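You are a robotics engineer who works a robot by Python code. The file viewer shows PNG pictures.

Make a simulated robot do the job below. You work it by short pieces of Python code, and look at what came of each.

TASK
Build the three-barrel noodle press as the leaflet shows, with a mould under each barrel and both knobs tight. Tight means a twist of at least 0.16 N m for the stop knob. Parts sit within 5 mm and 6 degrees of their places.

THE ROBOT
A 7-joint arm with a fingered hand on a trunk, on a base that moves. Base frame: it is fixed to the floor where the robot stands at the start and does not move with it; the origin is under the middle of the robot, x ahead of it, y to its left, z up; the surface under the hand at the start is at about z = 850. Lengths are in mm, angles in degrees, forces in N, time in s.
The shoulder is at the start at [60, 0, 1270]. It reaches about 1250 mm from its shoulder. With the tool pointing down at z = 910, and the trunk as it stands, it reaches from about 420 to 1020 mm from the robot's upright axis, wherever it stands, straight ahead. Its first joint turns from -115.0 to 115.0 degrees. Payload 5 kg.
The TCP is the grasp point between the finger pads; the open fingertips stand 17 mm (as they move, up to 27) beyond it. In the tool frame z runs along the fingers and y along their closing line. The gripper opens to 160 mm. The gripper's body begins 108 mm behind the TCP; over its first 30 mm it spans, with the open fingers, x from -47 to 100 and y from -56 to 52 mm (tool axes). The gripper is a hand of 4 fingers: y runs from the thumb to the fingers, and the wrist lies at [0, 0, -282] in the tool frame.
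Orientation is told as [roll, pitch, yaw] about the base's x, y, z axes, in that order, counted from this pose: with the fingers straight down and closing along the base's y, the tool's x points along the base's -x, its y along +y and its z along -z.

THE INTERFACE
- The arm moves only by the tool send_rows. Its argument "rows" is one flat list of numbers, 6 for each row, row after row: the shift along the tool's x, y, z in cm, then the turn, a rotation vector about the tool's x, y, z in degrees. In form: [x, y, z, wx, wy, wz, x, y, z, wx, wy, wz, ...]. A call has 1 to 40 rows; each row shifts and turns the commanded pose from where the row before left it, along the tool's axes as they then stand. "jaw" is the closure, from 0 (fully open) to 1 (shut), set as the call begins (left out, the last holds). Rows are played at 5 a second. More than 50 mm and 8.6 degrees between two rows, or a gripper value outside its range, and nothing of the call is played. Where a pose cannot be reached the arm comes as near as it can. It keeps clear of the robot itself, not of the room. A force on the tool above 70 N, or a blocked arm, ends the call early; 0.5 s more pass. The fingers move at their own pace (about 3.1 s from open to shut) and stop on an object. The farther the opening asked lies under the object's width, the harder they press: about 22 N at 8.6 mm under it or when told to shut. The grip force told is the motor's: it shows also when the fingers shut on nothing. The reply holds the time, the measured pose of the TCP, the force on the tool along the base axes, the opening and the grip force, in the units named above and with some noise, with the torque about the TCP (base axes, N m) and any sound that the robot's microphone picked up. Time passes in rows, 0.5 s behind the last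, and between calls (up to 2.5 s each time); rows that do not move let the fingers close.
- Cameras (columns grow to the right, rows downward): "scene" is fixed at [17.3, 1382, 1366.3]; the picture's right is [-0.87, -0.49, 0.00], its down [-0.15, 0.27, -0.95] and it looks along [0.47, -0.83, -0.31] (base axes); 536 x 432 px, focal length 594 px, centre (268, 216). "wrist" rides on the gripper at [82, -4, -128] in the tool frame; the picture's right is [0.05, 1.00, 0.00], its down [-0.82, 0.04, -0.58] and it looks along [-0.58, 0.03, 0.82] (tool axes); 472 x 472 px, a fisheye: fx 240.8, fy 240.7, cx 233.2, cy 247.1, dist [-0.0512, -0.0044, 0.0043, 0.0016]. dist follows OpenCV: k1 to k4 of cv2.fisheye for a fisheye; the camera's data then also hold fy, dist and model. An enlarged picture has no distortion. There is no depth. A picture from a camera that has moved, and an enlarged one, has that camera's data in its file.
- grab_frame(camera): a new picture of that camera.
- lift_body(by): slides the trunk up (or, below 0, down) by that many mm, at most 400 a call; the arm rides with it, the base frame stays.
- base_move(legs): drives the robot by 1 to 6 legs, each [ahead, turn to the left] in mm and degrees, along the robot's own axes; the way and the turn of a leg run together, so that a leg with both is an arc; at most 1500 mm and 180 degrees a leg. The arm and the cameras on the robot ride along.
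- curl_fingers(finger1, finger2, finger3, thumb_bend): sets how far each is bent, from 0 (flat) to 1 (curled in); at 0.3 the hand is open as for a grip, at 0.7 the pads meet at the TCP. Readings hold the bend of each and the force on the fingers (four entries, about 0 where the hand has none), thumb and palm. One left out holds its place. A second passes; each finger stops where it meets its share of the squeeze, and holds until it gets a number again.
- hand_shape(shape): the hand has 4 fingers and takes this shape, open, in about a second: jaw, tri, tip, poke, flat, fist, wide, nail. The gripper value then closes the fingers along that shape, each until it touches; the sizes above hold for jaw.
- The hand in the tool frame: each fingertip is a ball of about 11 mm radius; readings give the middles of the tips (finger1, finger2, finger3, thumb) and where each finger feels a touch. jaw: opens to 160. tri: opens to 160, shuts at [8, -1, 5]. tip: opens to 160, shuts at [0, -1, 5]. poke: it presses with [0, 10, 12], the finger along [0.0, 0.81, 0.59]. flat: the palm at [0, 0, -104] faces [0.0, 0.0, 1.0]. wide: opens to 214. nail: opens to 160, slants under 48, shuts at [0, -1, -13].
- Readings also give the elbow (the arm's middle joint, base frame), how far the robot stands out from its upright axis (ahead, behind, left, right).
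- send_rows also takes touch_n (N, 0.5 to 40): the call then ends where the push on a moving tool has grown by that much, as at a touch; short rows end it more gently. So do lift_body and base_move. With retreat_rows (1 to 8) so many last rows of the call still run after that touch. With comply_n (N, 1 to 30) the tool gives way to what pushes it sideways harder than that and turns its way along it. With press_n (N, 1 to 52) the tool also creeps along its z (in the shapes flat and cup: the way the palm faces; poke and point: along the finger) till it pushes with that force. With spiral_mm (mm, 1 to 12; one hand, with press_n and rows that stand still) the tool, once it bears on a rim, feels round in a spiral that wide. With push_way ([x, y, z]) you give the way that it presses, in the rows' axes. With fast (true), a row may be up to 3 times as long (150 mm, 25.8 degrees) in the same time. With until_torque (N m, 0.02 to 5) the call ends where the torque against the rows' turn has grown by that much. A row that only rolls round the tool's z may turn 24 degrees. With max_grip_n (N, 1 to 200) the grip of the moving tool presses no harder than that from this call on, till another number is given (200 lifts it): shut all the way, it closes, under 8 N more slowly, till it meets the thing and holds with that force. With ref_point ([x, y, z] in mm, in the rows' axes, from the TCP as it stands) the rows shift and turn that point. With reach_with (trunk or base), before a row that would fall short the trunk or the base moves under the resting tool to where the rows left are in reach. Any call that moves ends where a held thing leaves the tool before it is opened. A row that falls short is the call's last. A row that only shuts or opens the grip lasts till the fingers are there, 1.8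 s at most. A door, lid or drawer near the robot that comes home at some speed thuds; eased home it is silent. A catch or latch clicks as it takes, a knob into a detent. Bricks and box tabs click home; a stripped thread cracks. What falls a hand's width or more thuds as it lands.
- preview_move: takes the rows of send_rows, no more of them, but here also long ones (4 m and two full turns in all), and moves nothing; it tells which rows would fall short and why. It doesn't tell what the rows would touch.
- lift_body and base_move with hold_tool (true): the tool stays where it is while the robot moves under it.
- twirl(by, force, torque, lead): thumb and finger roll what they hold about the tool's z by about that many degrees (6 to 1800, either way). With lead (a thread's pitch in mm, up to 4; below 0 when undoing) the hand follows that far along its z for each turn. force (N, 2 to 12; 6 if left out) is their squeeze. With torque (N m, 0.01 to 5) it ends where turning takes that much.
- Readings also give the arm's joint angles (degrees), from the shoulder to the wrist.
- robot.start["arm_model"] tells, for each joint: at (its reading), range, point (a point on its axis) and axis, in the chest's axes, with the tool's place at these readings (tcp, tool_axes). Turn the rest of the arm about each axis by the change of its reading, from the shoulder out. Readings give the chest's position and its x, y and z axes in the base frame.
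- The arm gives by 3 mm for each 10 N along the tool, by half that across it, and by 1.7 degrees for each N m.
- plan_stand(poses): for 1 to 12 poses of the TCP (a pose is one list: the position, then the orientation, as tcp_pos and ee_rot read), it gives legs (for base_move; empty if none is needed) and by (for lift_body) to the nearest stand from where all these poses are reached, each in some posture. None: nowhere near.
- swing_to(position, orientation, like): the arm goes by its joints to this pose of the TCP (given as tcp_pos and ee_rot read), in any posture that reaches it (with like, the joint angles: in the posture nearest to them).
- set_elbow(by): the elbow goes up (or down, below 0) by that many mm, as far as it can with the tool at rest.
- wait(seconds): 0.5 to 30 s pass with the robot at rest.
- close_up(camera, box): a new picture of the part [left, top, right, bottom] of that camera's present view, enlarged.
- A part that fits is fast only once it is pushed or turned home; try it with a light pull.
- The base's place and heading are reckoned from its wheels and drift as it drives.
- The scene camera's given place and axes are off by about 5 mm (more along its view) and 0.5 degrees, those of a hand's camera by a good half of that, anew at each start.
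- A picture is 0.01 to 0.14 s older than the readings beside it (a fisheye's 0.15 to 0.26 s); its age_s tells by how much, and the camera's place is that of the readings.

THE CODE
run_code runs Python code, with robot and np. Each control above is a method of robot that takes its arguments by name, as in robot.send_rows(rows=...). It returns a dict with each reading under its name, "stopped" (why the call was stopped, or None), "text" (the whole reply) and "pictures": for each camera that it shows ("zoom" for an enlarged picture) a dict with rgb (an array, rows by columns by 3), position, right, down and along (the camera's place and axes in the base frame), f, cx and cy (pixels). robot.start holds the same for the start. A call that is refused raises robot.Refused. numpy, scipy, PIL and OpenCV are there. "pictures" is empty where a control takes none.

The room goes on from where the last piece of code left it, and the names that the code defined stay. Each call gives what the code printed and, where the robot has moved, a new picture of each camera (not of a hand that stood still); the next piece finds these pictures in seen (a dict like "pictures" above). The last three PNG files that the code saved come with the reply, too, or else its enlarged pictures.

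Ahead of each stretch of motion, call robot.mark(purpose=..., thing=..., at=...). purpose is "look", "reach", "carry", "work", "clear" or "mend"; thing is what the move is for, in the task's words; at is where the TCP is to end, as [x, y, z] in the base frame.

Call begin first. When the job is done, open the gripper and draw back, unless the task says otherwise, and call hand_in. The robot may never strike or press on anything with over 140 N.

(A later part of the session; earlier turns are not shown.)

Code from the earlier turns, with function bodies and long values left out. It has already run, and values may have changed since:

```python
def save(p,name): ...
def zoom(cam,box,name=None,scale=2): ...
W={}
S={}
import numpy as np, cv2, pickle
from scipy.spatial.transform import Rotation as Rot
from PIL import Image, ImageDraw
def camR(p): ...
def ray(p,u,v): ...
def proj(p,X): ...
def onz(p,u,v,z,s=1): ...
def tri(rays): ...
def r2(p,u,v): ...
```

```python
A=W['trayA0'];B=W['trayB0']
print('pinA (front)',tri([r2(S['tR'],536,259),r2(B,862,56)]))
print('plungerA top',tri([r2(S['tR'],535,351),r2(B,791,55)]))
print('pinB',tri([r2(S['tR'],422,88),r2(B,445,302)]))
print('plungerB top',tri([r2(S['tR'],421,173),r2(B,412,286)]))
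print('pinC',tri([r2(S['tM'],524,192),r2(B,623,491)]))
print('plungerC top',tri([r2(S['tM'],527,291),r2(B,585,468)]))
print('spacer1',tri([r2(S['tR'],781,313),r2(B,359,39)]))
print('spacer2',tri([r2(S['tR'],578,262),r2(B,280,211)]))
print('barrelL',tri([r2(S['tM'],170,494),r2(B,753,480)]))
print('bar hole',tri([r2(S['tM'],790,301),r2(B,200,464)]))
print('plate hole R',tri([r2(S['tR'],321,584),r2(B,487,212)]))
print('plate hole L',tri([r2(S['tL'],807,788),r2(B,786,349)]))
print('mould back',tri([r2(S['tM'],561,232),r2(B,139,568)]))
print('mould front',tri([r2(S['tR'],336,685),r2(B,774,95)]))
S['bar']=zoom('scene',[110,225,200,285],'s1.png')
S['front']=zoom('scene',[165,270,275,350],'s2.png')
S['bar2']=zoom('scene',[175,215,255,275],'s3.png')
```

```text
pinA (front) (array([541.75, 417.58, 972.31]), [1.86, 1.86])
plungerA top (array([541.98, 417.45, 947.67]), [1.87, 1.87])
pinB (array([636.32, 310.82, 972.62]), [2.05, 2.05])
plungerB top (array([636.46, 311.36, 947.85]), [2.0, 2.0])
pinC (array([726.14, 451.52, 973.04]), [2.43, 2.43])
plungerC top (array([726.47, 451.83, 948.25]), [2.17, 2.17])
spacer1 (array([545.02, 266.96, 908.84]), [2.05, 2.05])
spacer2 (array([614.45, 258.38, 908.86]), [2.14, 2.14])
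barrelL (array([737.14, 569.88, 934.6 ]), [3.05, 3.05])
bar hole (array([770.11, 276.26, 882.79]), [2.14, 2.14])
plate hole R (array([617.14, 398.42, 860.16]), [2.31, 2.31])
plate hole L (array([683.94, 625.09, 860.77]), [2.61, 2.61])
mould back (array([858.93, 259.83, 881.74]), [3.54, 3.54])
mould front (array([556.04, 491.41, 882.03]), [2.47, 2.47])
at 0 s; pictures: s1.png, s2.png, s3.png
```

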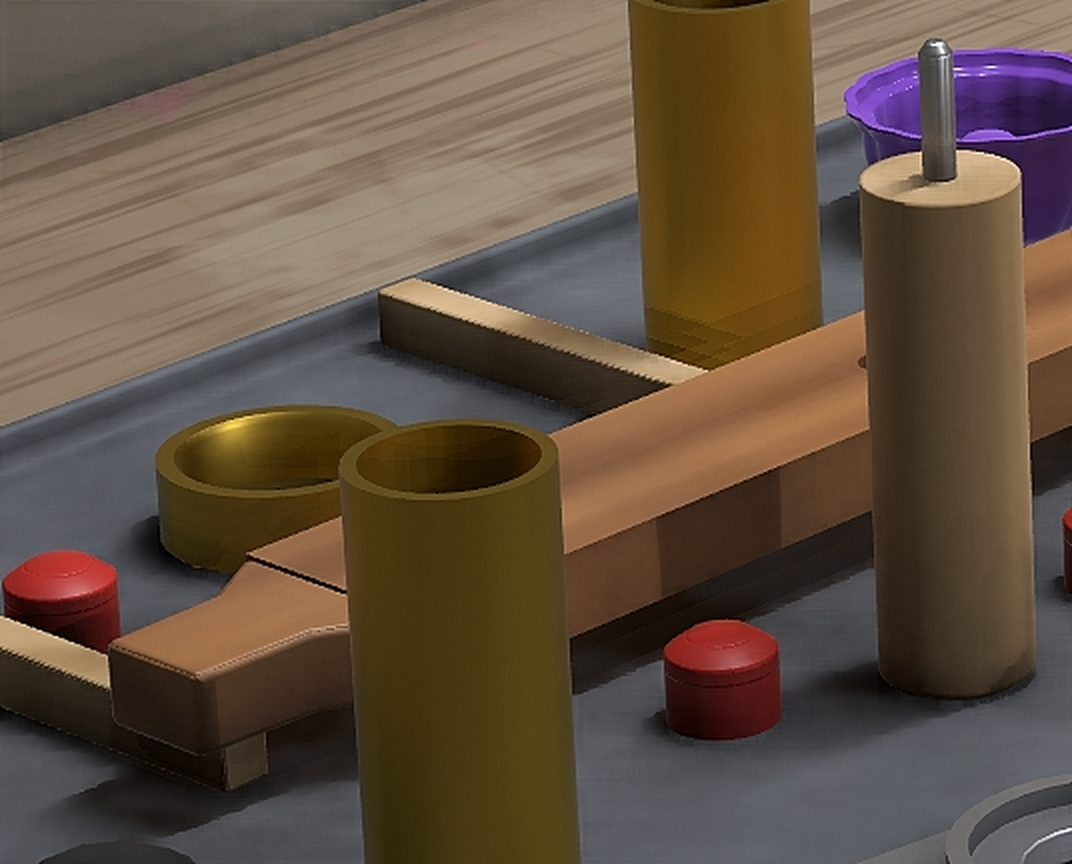

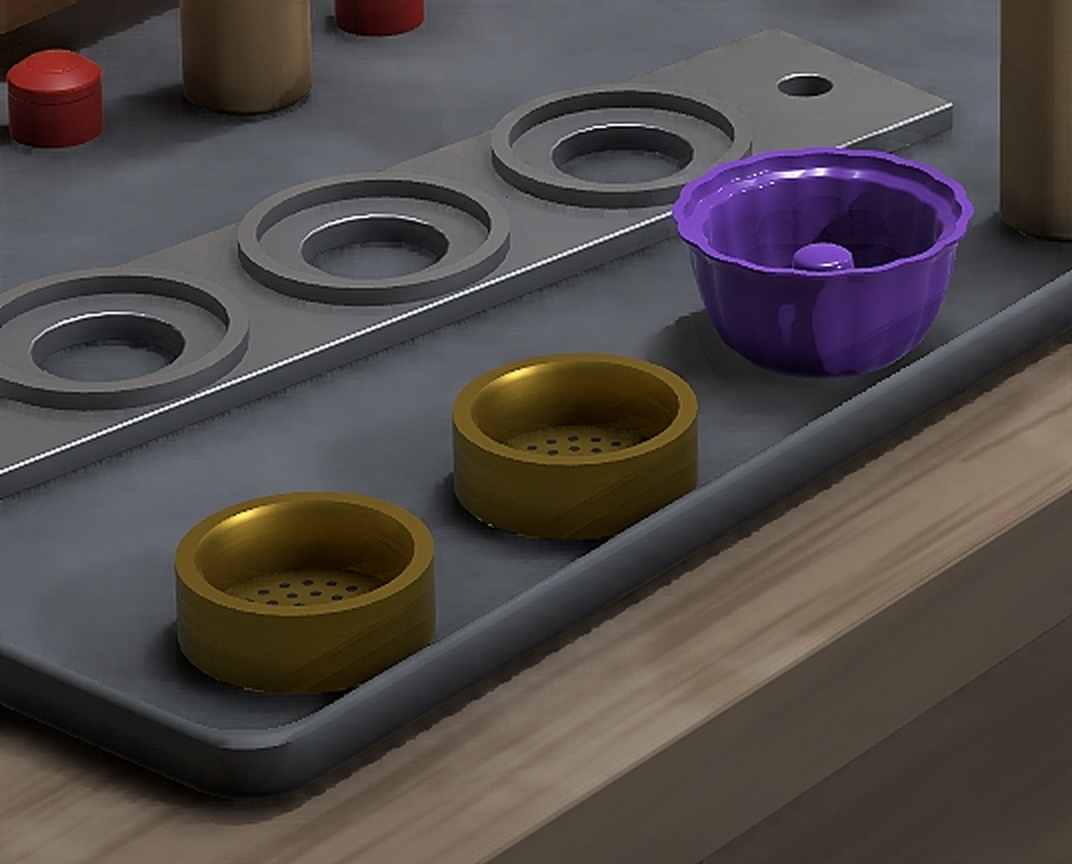

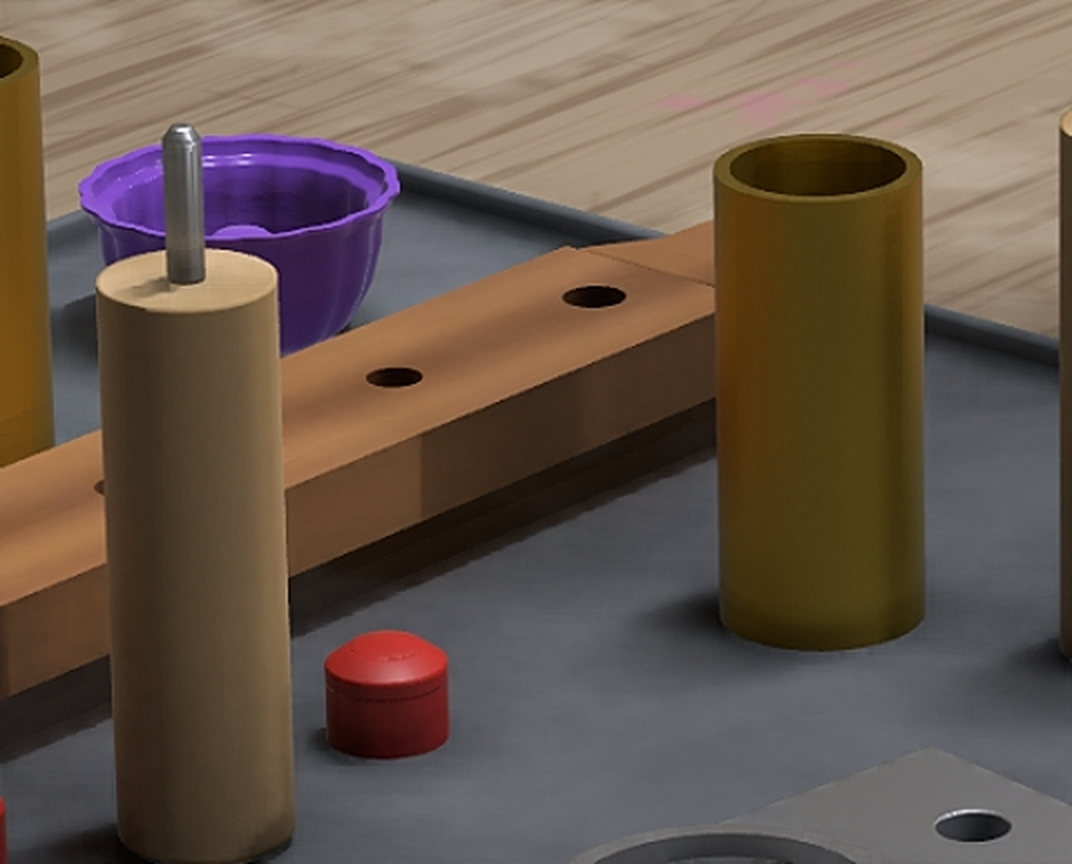

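```python
def diam(p,u0,u1,X):
    c=(np.array(X)-p['position'])@camR(p)
    xn=c[0]/c[2]
    return (u1-u0)/2/p['f']*c[2]/np.sqrt(1+xn*xn)
def rep(n,p,u0,u1,v,z):
    X=onz(p,(u0+u1)/2,v,z,2); print(n,X,'d=%.1f'%diam(p,u0,u1,X),'r=%.0f'%np.hypot(X[0],X[1])); return X
P={}
P['mL']=rep('mould L',S['tL'],179,399,535,882)
P['mB']=rep('mould back',S['tM'],457,665,232,882)
P['mF']=rep('mould front',S['front'],672,973,212,882)
P['d1']=rep('die1',S['front'],453,698,409,872)
P['d2']=rep('die2',S['front'],176,435,553,872)
P['d3']=rep('die3',S['bar'],157,408,451,872)
rep('die inner',S['front'],196,414,553,872)
P['bL']=rep('barrelL',S['bar'],340,558,460,934.6)
rep('barrelL in',S['bar'],357,541,460,934.6)
P['bB']=rep('barrelBack',S['tM'],301,433,151,934.6)
P['bR']=rep('barrelR',S['bar2'],714,923,167,934.6)
rep('plunger',S['bar'],861,1022,179,948)
rep('pin',S['bar'],921,954,110,960)
P['c1']=rep('cap1',S['bar'],665,780,655,867)
P['c2']=rep('cap2',S['bar2'],326,449,668,867)
P['c3']=rep('cap3',S['bar'],3,119,585,867)
P['k1']=rep('knob1',S['tR'],596,714,565,870)
P['k2']=rep('knob2',S['tL'],504,628,675,870)
rep('spacer',S['tR'],739,823,313,909); rep('spacer in',S['tR'],763,799,313,909)
rep('plate hole',S['front'],778,832,85,860.4)
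for a in [(492,752,143),(237,510,232),(-35,249,333)]: rep('plate ring',S['front'],*a,864.5)
rep('plate ring in',S['front'],257,491,232,864.5)
rep('plate big hole',S['front'],301,449,248,860.4)
rep('bar hole',S['bar2'],562,627,297,883);rep('bar hole2',S['bar2'],366,423,377,883)
for a in [(339,514,479),(471,640,429),(595,760,382)]: rep('base ring',S['base'],*a,866.7)
rep('post',S['base'],303,337,528,864)
print('plate corners',onz(S['front'],775,30,860.4,2),onz(S['front'],952,104,860.4,2),onz(S['tL'],692,773,860.4,2),onz(S['tL'],814,851,860.4,2))
print('bar',onz(S['bar2'],570,247,883,2),onz(S['bar'],247,555,883,2),onz(S['bar'],110,647,883,2),onz(S['bar'],207,675,883,2),onz(S['bar2'],421,435,883,2),onz(S['bar'],780,468,883,2))
print('sticks',onz(S['tL'],328,460,864,2),onz(S['tL'],352,451,864,2),onz(S['tL'],728,312,864,2),onz(S['tL'],748,305,864,2),onz(S['tL'],638,611,854,2))
def height(p,u,v,xy):
    o,d=ray(p,u/2,v/2); t=np.dot(np.array(xy[:2])-o[:2],d[:2])/np.dot(d[:2],d[:2]); return o+t*d
print('post tops',height(S['top'],293,808,[793.5,-102.5]),height(S['top'],671,716,[763.7,-337]),height(S['top'],671,748,[763.7,-337]))
print('table edge',onz(robot.start['pictures']['scene'],157,392,850),onz(robot.start['pictures']['scene'],486,181,850),onz(robot.start['pictures']['scene'],0,265,850),onz(S['base'],830,55,850,2))
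```

```text
mould L [888.63 605.71 882.  ] d=59.3 r=1075
mould back [865.07 255.9  882.  ] d=59.5 r=902
mould front [559.   491.45 882.  ] d=59.3 r=744
die1 [565.67 570.07 872.  ] d=45.7 r=803
die2 [576.62 640.51 872.  ] d=45.7 r=862
die3 [877.15 460.82 872.  ] d=45.6 r=991
die inner [576.7  640.55 872.  ] d=38.5 r=862
barrelL [742.08 567.22 934.6 ] d=34.7 r=934
barrelL in [742.08 567.22 934.6 ] d=29.3 r=934
barrelBack [858.18 349.69 934.6 ] d=35.1 r=927
barrelR [695.34 321.75 934.6 ] d=34.9 r=766
plunger [730.4  448.96 948.  ] d=27.9 r=857
pin [731.89 447.28 960.  ] d=5.7 r=858
cap1 [753.96 486.75 867.  ] d=19.9 r=897
cap2 [728.34 403.13 867.  ] d=20.0 r=832
cap3 [877.07 520.15 867.  ] d=20.2 r=1020
knob1 [537.45 362.25 870.  ] d=31.4 r=648
knob2 [775.17 617.52 870.  ] d=32.3 r=991
spacer [547.14 267.2  909.  ] d=23.6 r=609
spacer in [547.14 267.2  909.  ] d=10.1 r=609
plate hole [619.9  398.04 860.4 ] d=11.7 r=737
plate ring [632.87 450.66 864.5 ] d=54.5 r=777
plate ring [653.   512.07 864.5 ] d=55.0 r=830
plate ring [671.61 575.39 864.5 ] d=54.8 r=884
plate ring in [652.92 512.02 864.5 ] d=47.2 r=830
plate big hole [653.52 511.05 860.4 ] d=29.9 r=830
bar hole [773.07 275.07 883.  ] d=11.6 r=821
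bar hole2 [780.57 326.08 883.  ] d=9.8 r=846
base ring [ 788.34 -154.03  866.7 ] d=49.1 r=803
base ring [ 779.26 -218.37  866.7 ] d=48.7 r=809
base ring [ 770.06 -282.25  866.7 ] d=48.7 r=820
post [ 796.22 -104.91  864.  ] d=9.4 r=803
plate corners [641.36 375.47 860.4 ] [587.11 391.21 860.4 ] [720.16 630.98 860.4 ] [664.55 648.92 860.4 ]
bar [791.83 255.01 883.  ] [830.47 521.68 883.  ] [823.36 563.85 883.  ] [800.9  564.71 883.  ] [760.32 347.05 883.  ] [773.92 443.45 883.  ]
sticks [953.37 529.82 864.  ] [952.26 520.99 864.  ] [931.95 370.88 864.  ] [930.52 362.45 864.  ] [811.05 550.88 854.  ]
post tops [ 791.63 -103.47 1122.83] [ 760.96 -338.18 1128.24] [ 760.62 -338.33 1116.82]
table edge [526.39 809.26 850.  ] [ 331.54 -699.71  850.  ] [1142.34  604.85  850.  ] [ 939.8  -787.86  850.  ]
at 0 s; pictures: none, as the robot has not moved
```

```python
sc0=robot.start['pictures']['scene']; w0=robot.start['pictures']['wrist']
S['leaf']=zoom('scene',[320,95,470,225],'s1.png')
W['rb']=zoom('wrist',[140,0,320,90],'w1.png')
print('leaf top-left',tri([r2(S['all'],695,441),r2(W['base0'],207,505)]))
print('leaf foot corner',tri([r2(S['base'],769,565),r2(W['base0'],689,362)]))
poses=[[885,607,880,0,0,-60],[874,521,870,0,0,-97],[772,619,870,0,0,-97],[545,267,900,0,0,-97],[537,362,870,0,0,-97],[764,-337,1160,0,0,-97],[770,-283,890,0,0,-97],[793,-102,1160,0,0,-97]]
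print(robot.plan_stand(poses=poses))
```

```text
leaf top-left (array([ 645.38, -156.03, 1115.87]), [0.24, 0.24])
leaf foot corner (array([ 688.  , -169.81,  852.04]), [1.88, 1.88])
{'stopped': None, 'text': 'legs: [[0.0, 63.4], [167.7, 0.0], [0.0, -63.4]]\nby: 0.0', 'legs': [[0.0, 63.4], [167.7, 0.0], [0.0, -63.4]], 'by': 0.0, 'pictures': {}}
at 0 s; pictures: scene, wrist, s1.png, w1.png
```

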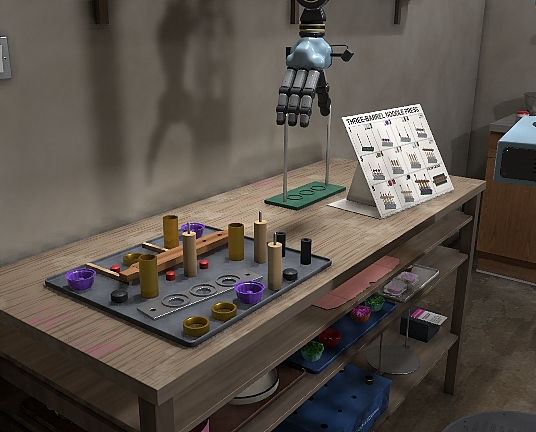

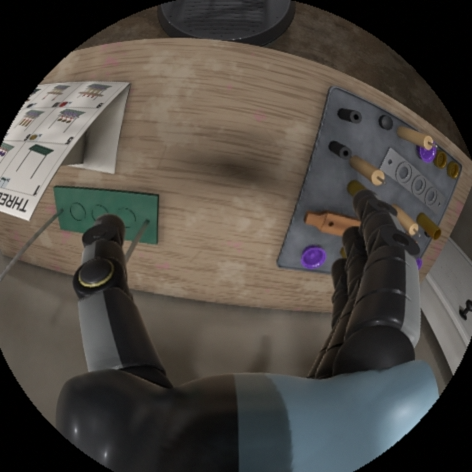

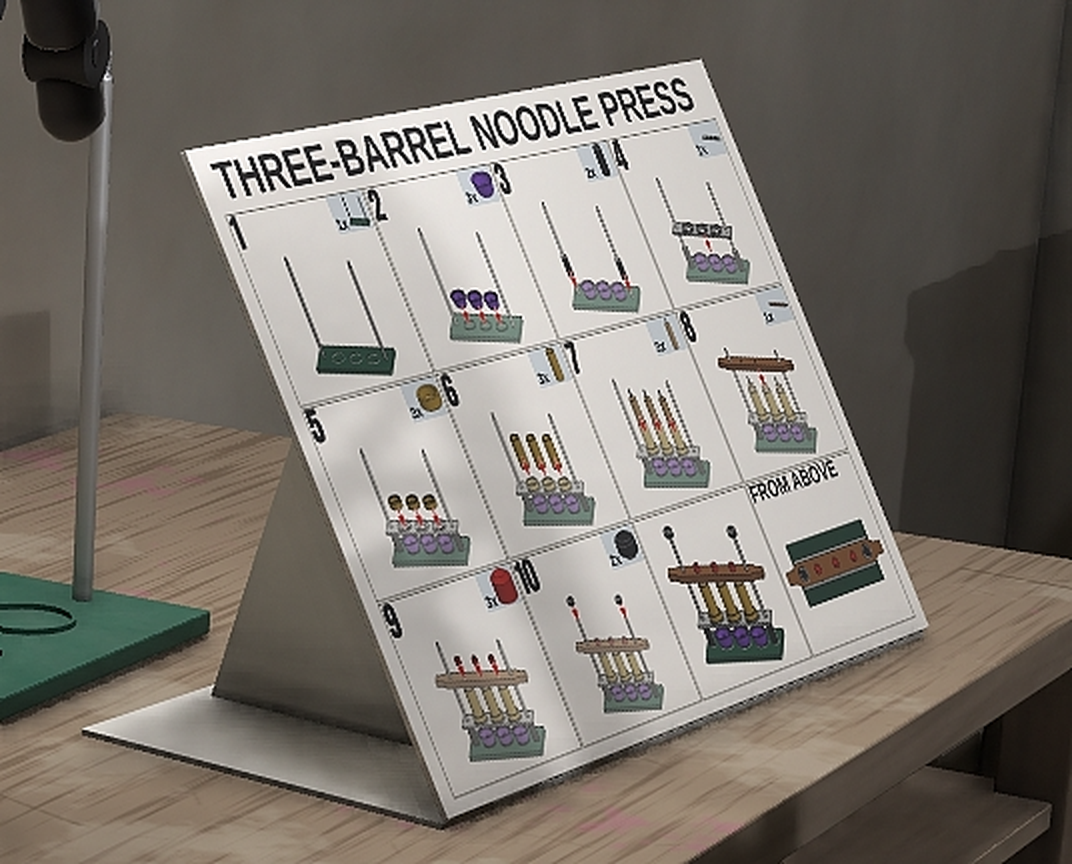

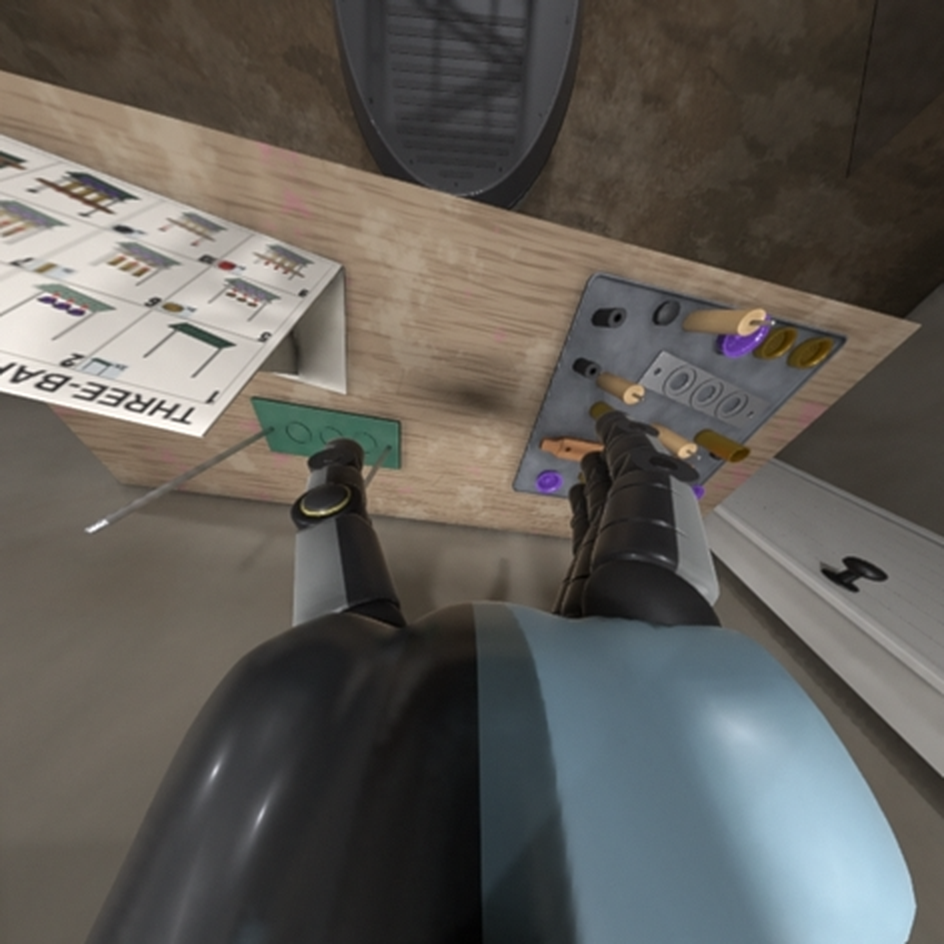

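```python
for z in (200,300,400):
    print(z,[onz(W['rb'],u,v,z,2)[:2] for u,v in [(340,20),(368,120),(420,182),(470,193),(530,140),(572,20)]])
print('edge',[onz(W['rb'],u,v,850,2)[:2] for u,v in [(0,70),(400,178),(700,262),(920,325)]])
print('leaf bl',tri([r2(S['leaf'],445,824),r2(W['rb'],344,266)]))
print('leaf br',onz(S['leaf'],928,631,852,2),'tr',onz(S['leaf'],703,60,1116,2),'prop',onz(S['leaf'],212,694,852,2))
print('post top far',tri([r2(S['top'],671,716),r2(W['rb'],87,530)]))
S['pt']=zoom('scene',[315,92,340,115],'s1.png')
S['pt2']=zoom('scene',[275,102,300,125],'s2.png')
```

```text
200 [array([ -23.41, -289.24]), array([ 116. , -251.7]), array([ 220.21, -114.23]), array([234.31,  42.6 ]), array([125.55, 212.63]), array([-52.89, 279.92])]
300 [array([  29.7 , -256.67]), array([ 156.24, -222.6 ]), array([250.82, -97.82]), array([263.61,  44.52]), array([164.9 , 198.85]), array([  2.94, 259.92])]
400 [array([  82.81, -224.1 ]), array([ 196.47, -193.49]), array([281.42, -81.42]), array([292.92,  46.44]), array([204.25, 185.06]), array([ 58.77, 239.93])]
edge [array([ 366.91, -441.71]), array([417.28, -32.06]), array([471.81, 388.75]), array([526.34, 798.2 ])]
leaf bl (array([ 503.97, -122.46,  852.26]), [1.33, 1.33])
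leaf br [ 399.33 -522.6   852.  ] tr [ 536.08 -541.54 1116.  ] prop [ 661.4  -251.48  852.  ]
post top far (array([ 757.6 , -332.29, 1128.85]), [0.79, 0.79])
at 0 s; pictures: s1.png, s2.png
```

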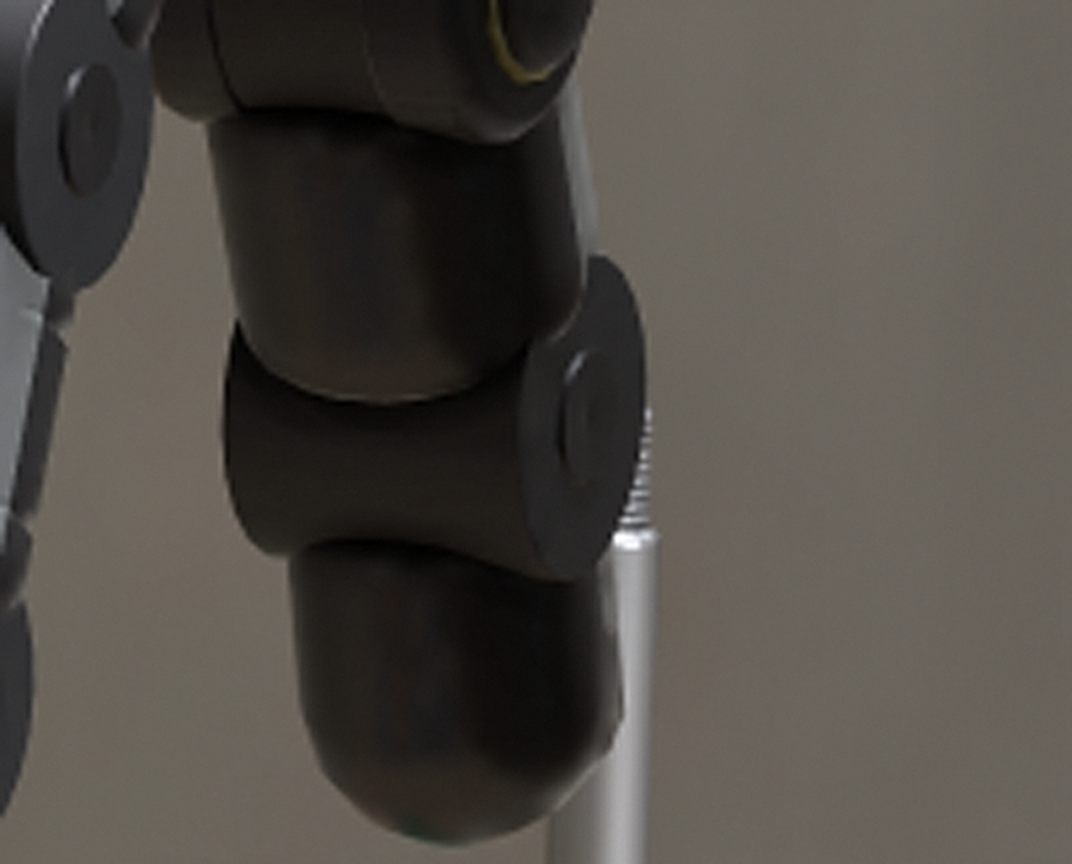

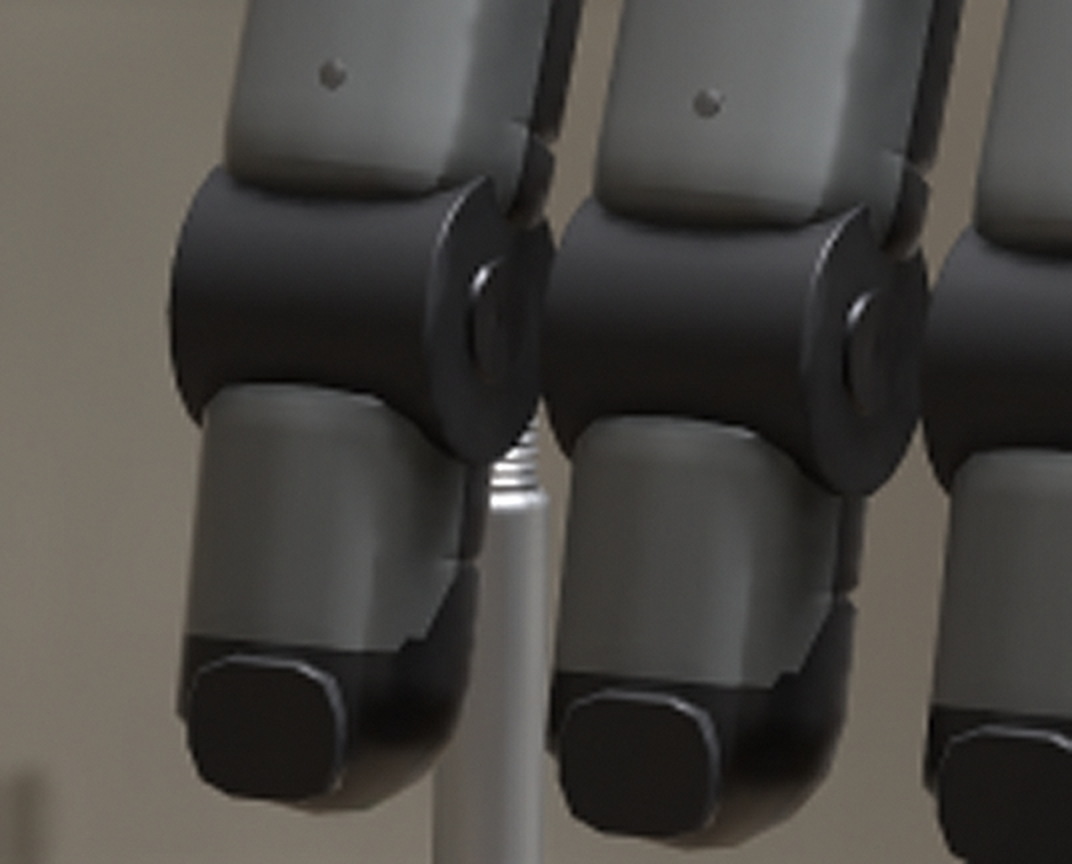

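```python
import time
t0=time.time()
rs=[robot.grab_frame(camera='wrist') for _ in range(6)]
print(time.time()-t0, rs[0].keys()); print(rs[0]['text'])
for r in rs:
    p=r['pictures']['wrist']; print(p['position'],p['along']*1000,p['right']*1000,p['age_s'])
R0=np.diag([-1.,1,-1])
def Rof(e): return Rot.from_euler('xyz',e,degrees=True).as_matrix()@R0
def eof(R): return Rot.from_matrix(R@R0).as_euler('xyz',degrees=True)
p0=np.array(robot.start['tcp_pos']);Rs=Rof(robot.start['ee_rot'])
def ontoolx(p,u,v,x,P,R):
    o,d=ray(p,u/2,v/2); o=R.T@(o-P); d=R.T@d; return o+d*(x-o[0])/d[0]
for n,u,v,x in [('f1 pip',521,636,44),('f1 dip',492,794,43),('f1 base',590,425,44),('th mid',645,590,14),('th dip',657,712,13),('cam',815,300,82)]:
    print(n,ontoolx(S['top'],u,v,x,p0,Rs))
S['hand']=zoom('scene',[270,55,345,135],'s1.png')
```

```text
3.9142987728118896 dict_keys(['stopped', 'text', 'taken', 'pictures'])
taken
[ 551.6   63.4 1282.7] [ 577.6   30.2 -815.8] [-51.4 998.6   0.6] 0.223
[ 551.6   63.4 1282.7] [ 577.6   30.2 -815.8] [-51.4 998.6   0.6] 0.223
[ 551.6   63.4 1282.7] [ 577.6   30.2 -815.8] [-51.4 998.6   0.6] 0.223
[ 551.6   63.4 1282.7] [ 577.6   30.2 -815.8] [-51.4 998.6   0.6] 0.223
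[ 551.6   63.4 1282.7] [ 577.6   30.2 -815.8] [-51.4 998.6   0.6] 0.223
[ 551.6   63.4 1282.7] [ 577.6   30.2 -815.8] [-51.4 998.6   0.6] 0.223
f1 pip [ 44.    86.35 -60.68]
f1 dip [ 43.    99.52 -21.41]
f1 base [  44.     46.98 -111.52]
th mid [ 14.   -60.16 -57.59]
th dip [ 13.   -73.85 -21.43]
cam [  82.    -11.84 -141.72]
at 0 s; pictures: s1.png
```

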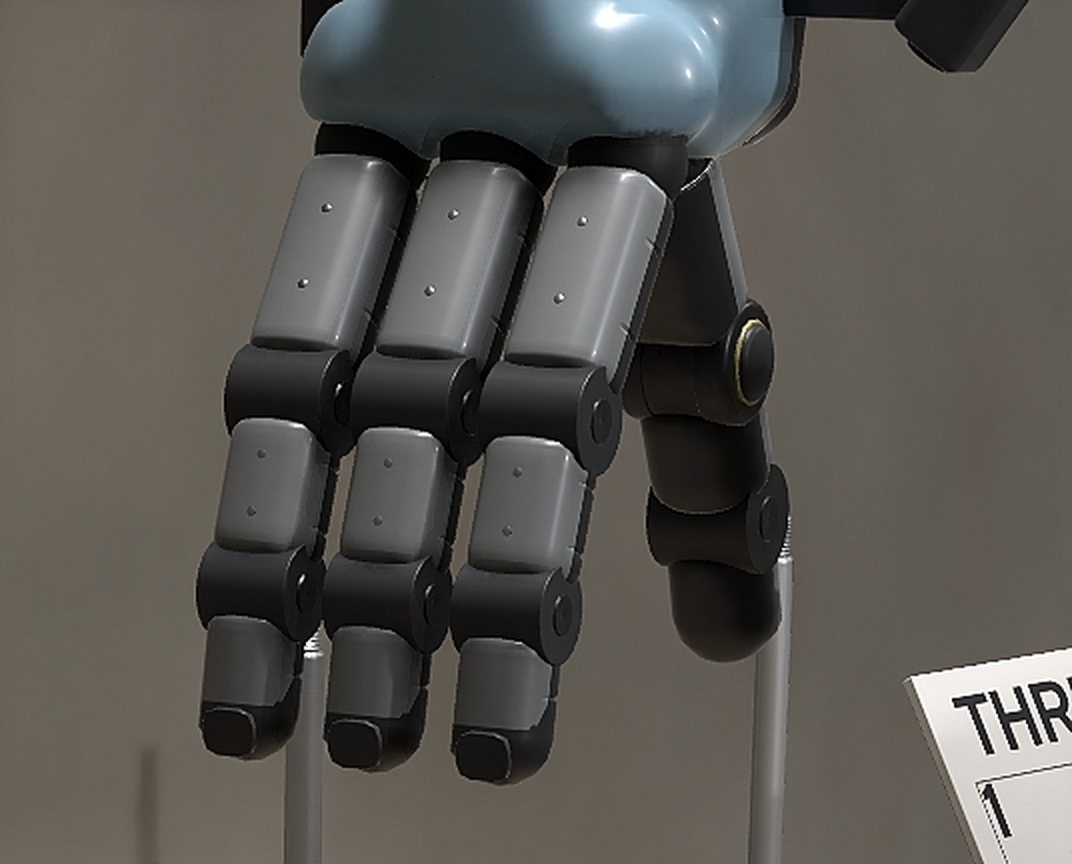

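```python
LOG=[]
def show(r,keys=('stopped','t','tcp_pos','ee_rot','contact_force','torque','gripper_width','grasp_force')):
    print({k:r.get(k) for k in keys})
robot.mark(purpose='reach',thing='mould',at=[656,294,1154])
r=robot.base_move(legs=[[0,70],[125,0],[0,-60]])
LOG.append(r); print(r['text'])
```

```text
t: 7.3
tcp_pos: [656.8, 301.7, 1154.9]
ee_rot: [0.1, 0.0, 10.9]
contact_force: [0.3, 0.0, 0.0]
torque: [0.02, -0.02, -0.02]
gripper_width: 160.1
grasp_force: 0.1
shape: jaw
bend: [0.3, 0.3, 0.3, 0.3]
finger forces: [0.0, 0.0, 0.1, 0.1, 0.0, 0.1]
fingertips: [[29.8, 90.8, 6.2], [-0.1, 89.5, 5.8], [-30.9, 90.2, 5.9], [0.3, -92.1, 4.4]]
joint angles: [16.8, 22.7, 28.4, 113.1, -14.3, 47.6, -70.5]
elbow: [334.0, 122.8, 1716.1]
trunk travel left (down, up): [-625.0, 365.0]
robot x, y, heading: [47.9, 116.5, 10.7]
stands out: [700.0, 310.0, 350.0, 350.0]
chest position: [44.7, 115.4, 1270.3]
chest axes: [[0.9824, 0.1866, 0.0], [-0.1866, 0.9824, -0.0003], [0.0, 0.0003, 1.0]]
at 7 s; pictures: scene, wrist
```

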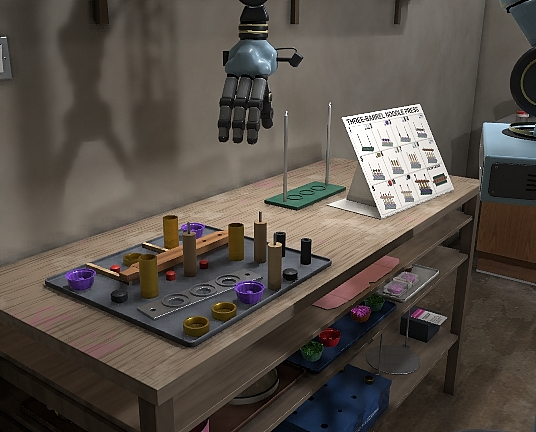

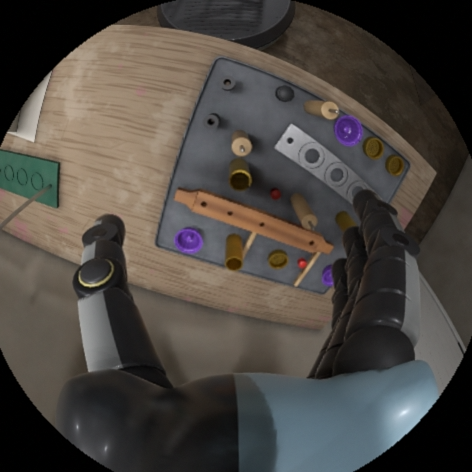

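```python
from scipy.ndimage import map_coordinates
def cur(cam): return robot.grab_frame(camera=cam)['pictures'][cam]
def lookat(cam,X,half,p=None):
    p=p or cur(cam)
    X=np.array(X,float)
    pts=np.array([X+half*np.array(d) for d in [(1,0,0),(-1,0,0),(0,1,0),(0,-1,0),(0,0,1),(0,0,-1)]])
    uv=proj(p,pts); c=proj(p,X); h=np.abs(uv-c).max()
    H,Wd=p['rgb'].shape[:2]
    box=[max(0,c[0]-h),max(0,c[1]-h),min(Wd,c[0]+h),min(H,c[1]+h)]
    return robot.close_up(camera=cam,box=[int(round(b)) for b in box])['pictures']['zoom']
def sv(p,name,scale=2):
    im=Image.fromarray(p['rgb']); im=im.resize((im.width*scale,im.height*scale),Image.LANCZOS); im.save(name); return im
def ortho(p,z,c,half,n=900):
    # picture up = +x, picture left = +y
    s=np.linspace(half,-half,n); X,Y=np.meshgrid(c[0]+s,c[1]+s,indexing='ij')
    uv=proj(p,np.stack([X,Y,np.full_like(X,z)],-1))
    return cv2.remap(p['rgb'],(uv[...,0]-.5).astype('f4'),(uv[...,1]-.5).astype('f4'),cv2.INTER_CUBIC)
w1=cur('wrist'); print({k:v for k,v in w1.items() if k!='rgb'})
W['t1a']=zoom('wrist',[160,160,280,280],'w1.png')
W['t1b']=zoom('wrist',[240,180,350,290],'w2.png')
W['t1c']=zoom('wrist',[200,60,340,200],'w3.png')
W['t1d']=zoom('wrist',[270,90,410,220])
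W['t1e']=zoom('wrist',[0,140,70,230])
```

```text
{'position': array([ 577.7,  281.9, 1281.9]), 'right': array([-0.24,  0.97,  0.  ]), 'down': array([0.79, 0.19, 0.58]), 'along': array([ 0.56,  0.14, -0.82]), 'f': 240.8, 'cx': 233.2, 'cy': 247.1, 'fy': 240.7, 'dist': array([-0.05, -0.  ,  0.  ,  0.  ]), 'model': 'fisheye', 'age_s': 0.211}
at 7 s; pictures: w1.png, w2.png, w3.png
```

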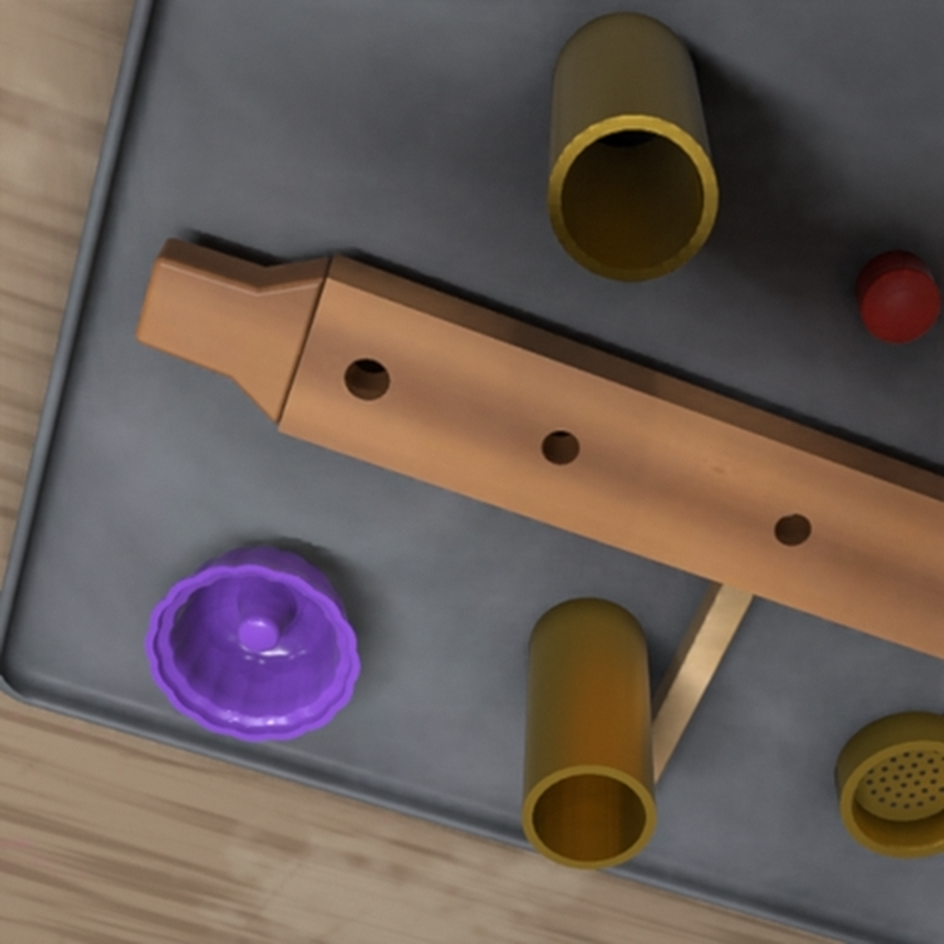

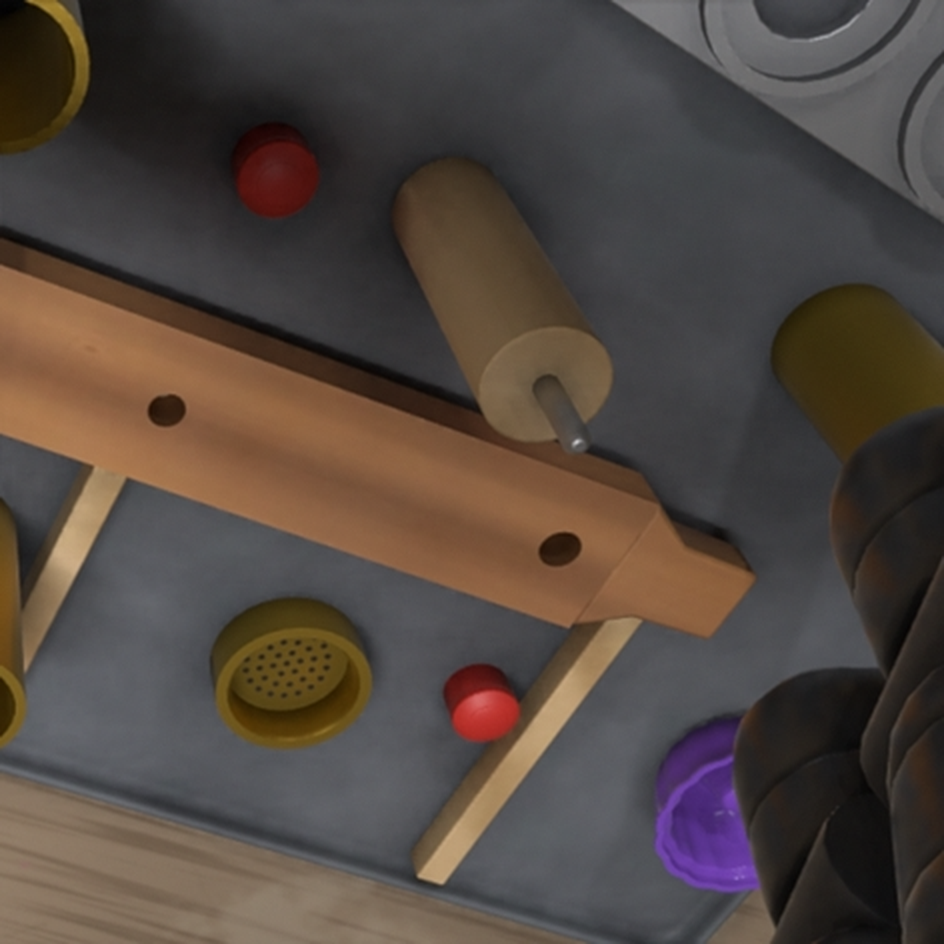

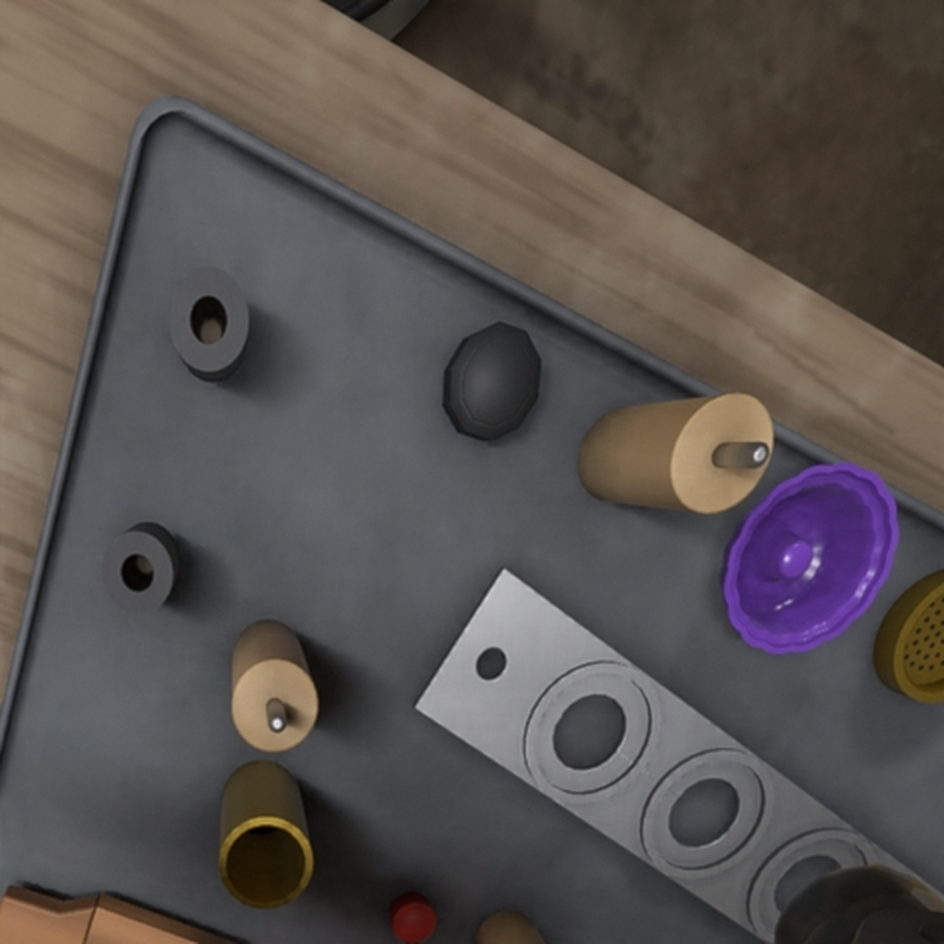

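```python
S['ptN']=zoom('scene',[272,102,302,126],'s1.png')
S['ptF']=zoom('scene',[315,94,345,118],'s2.png')
sv(W['t1d'],'w3.png')
```

```text
at 7 s; pictures: s1.png, s2.png, w3.png
```

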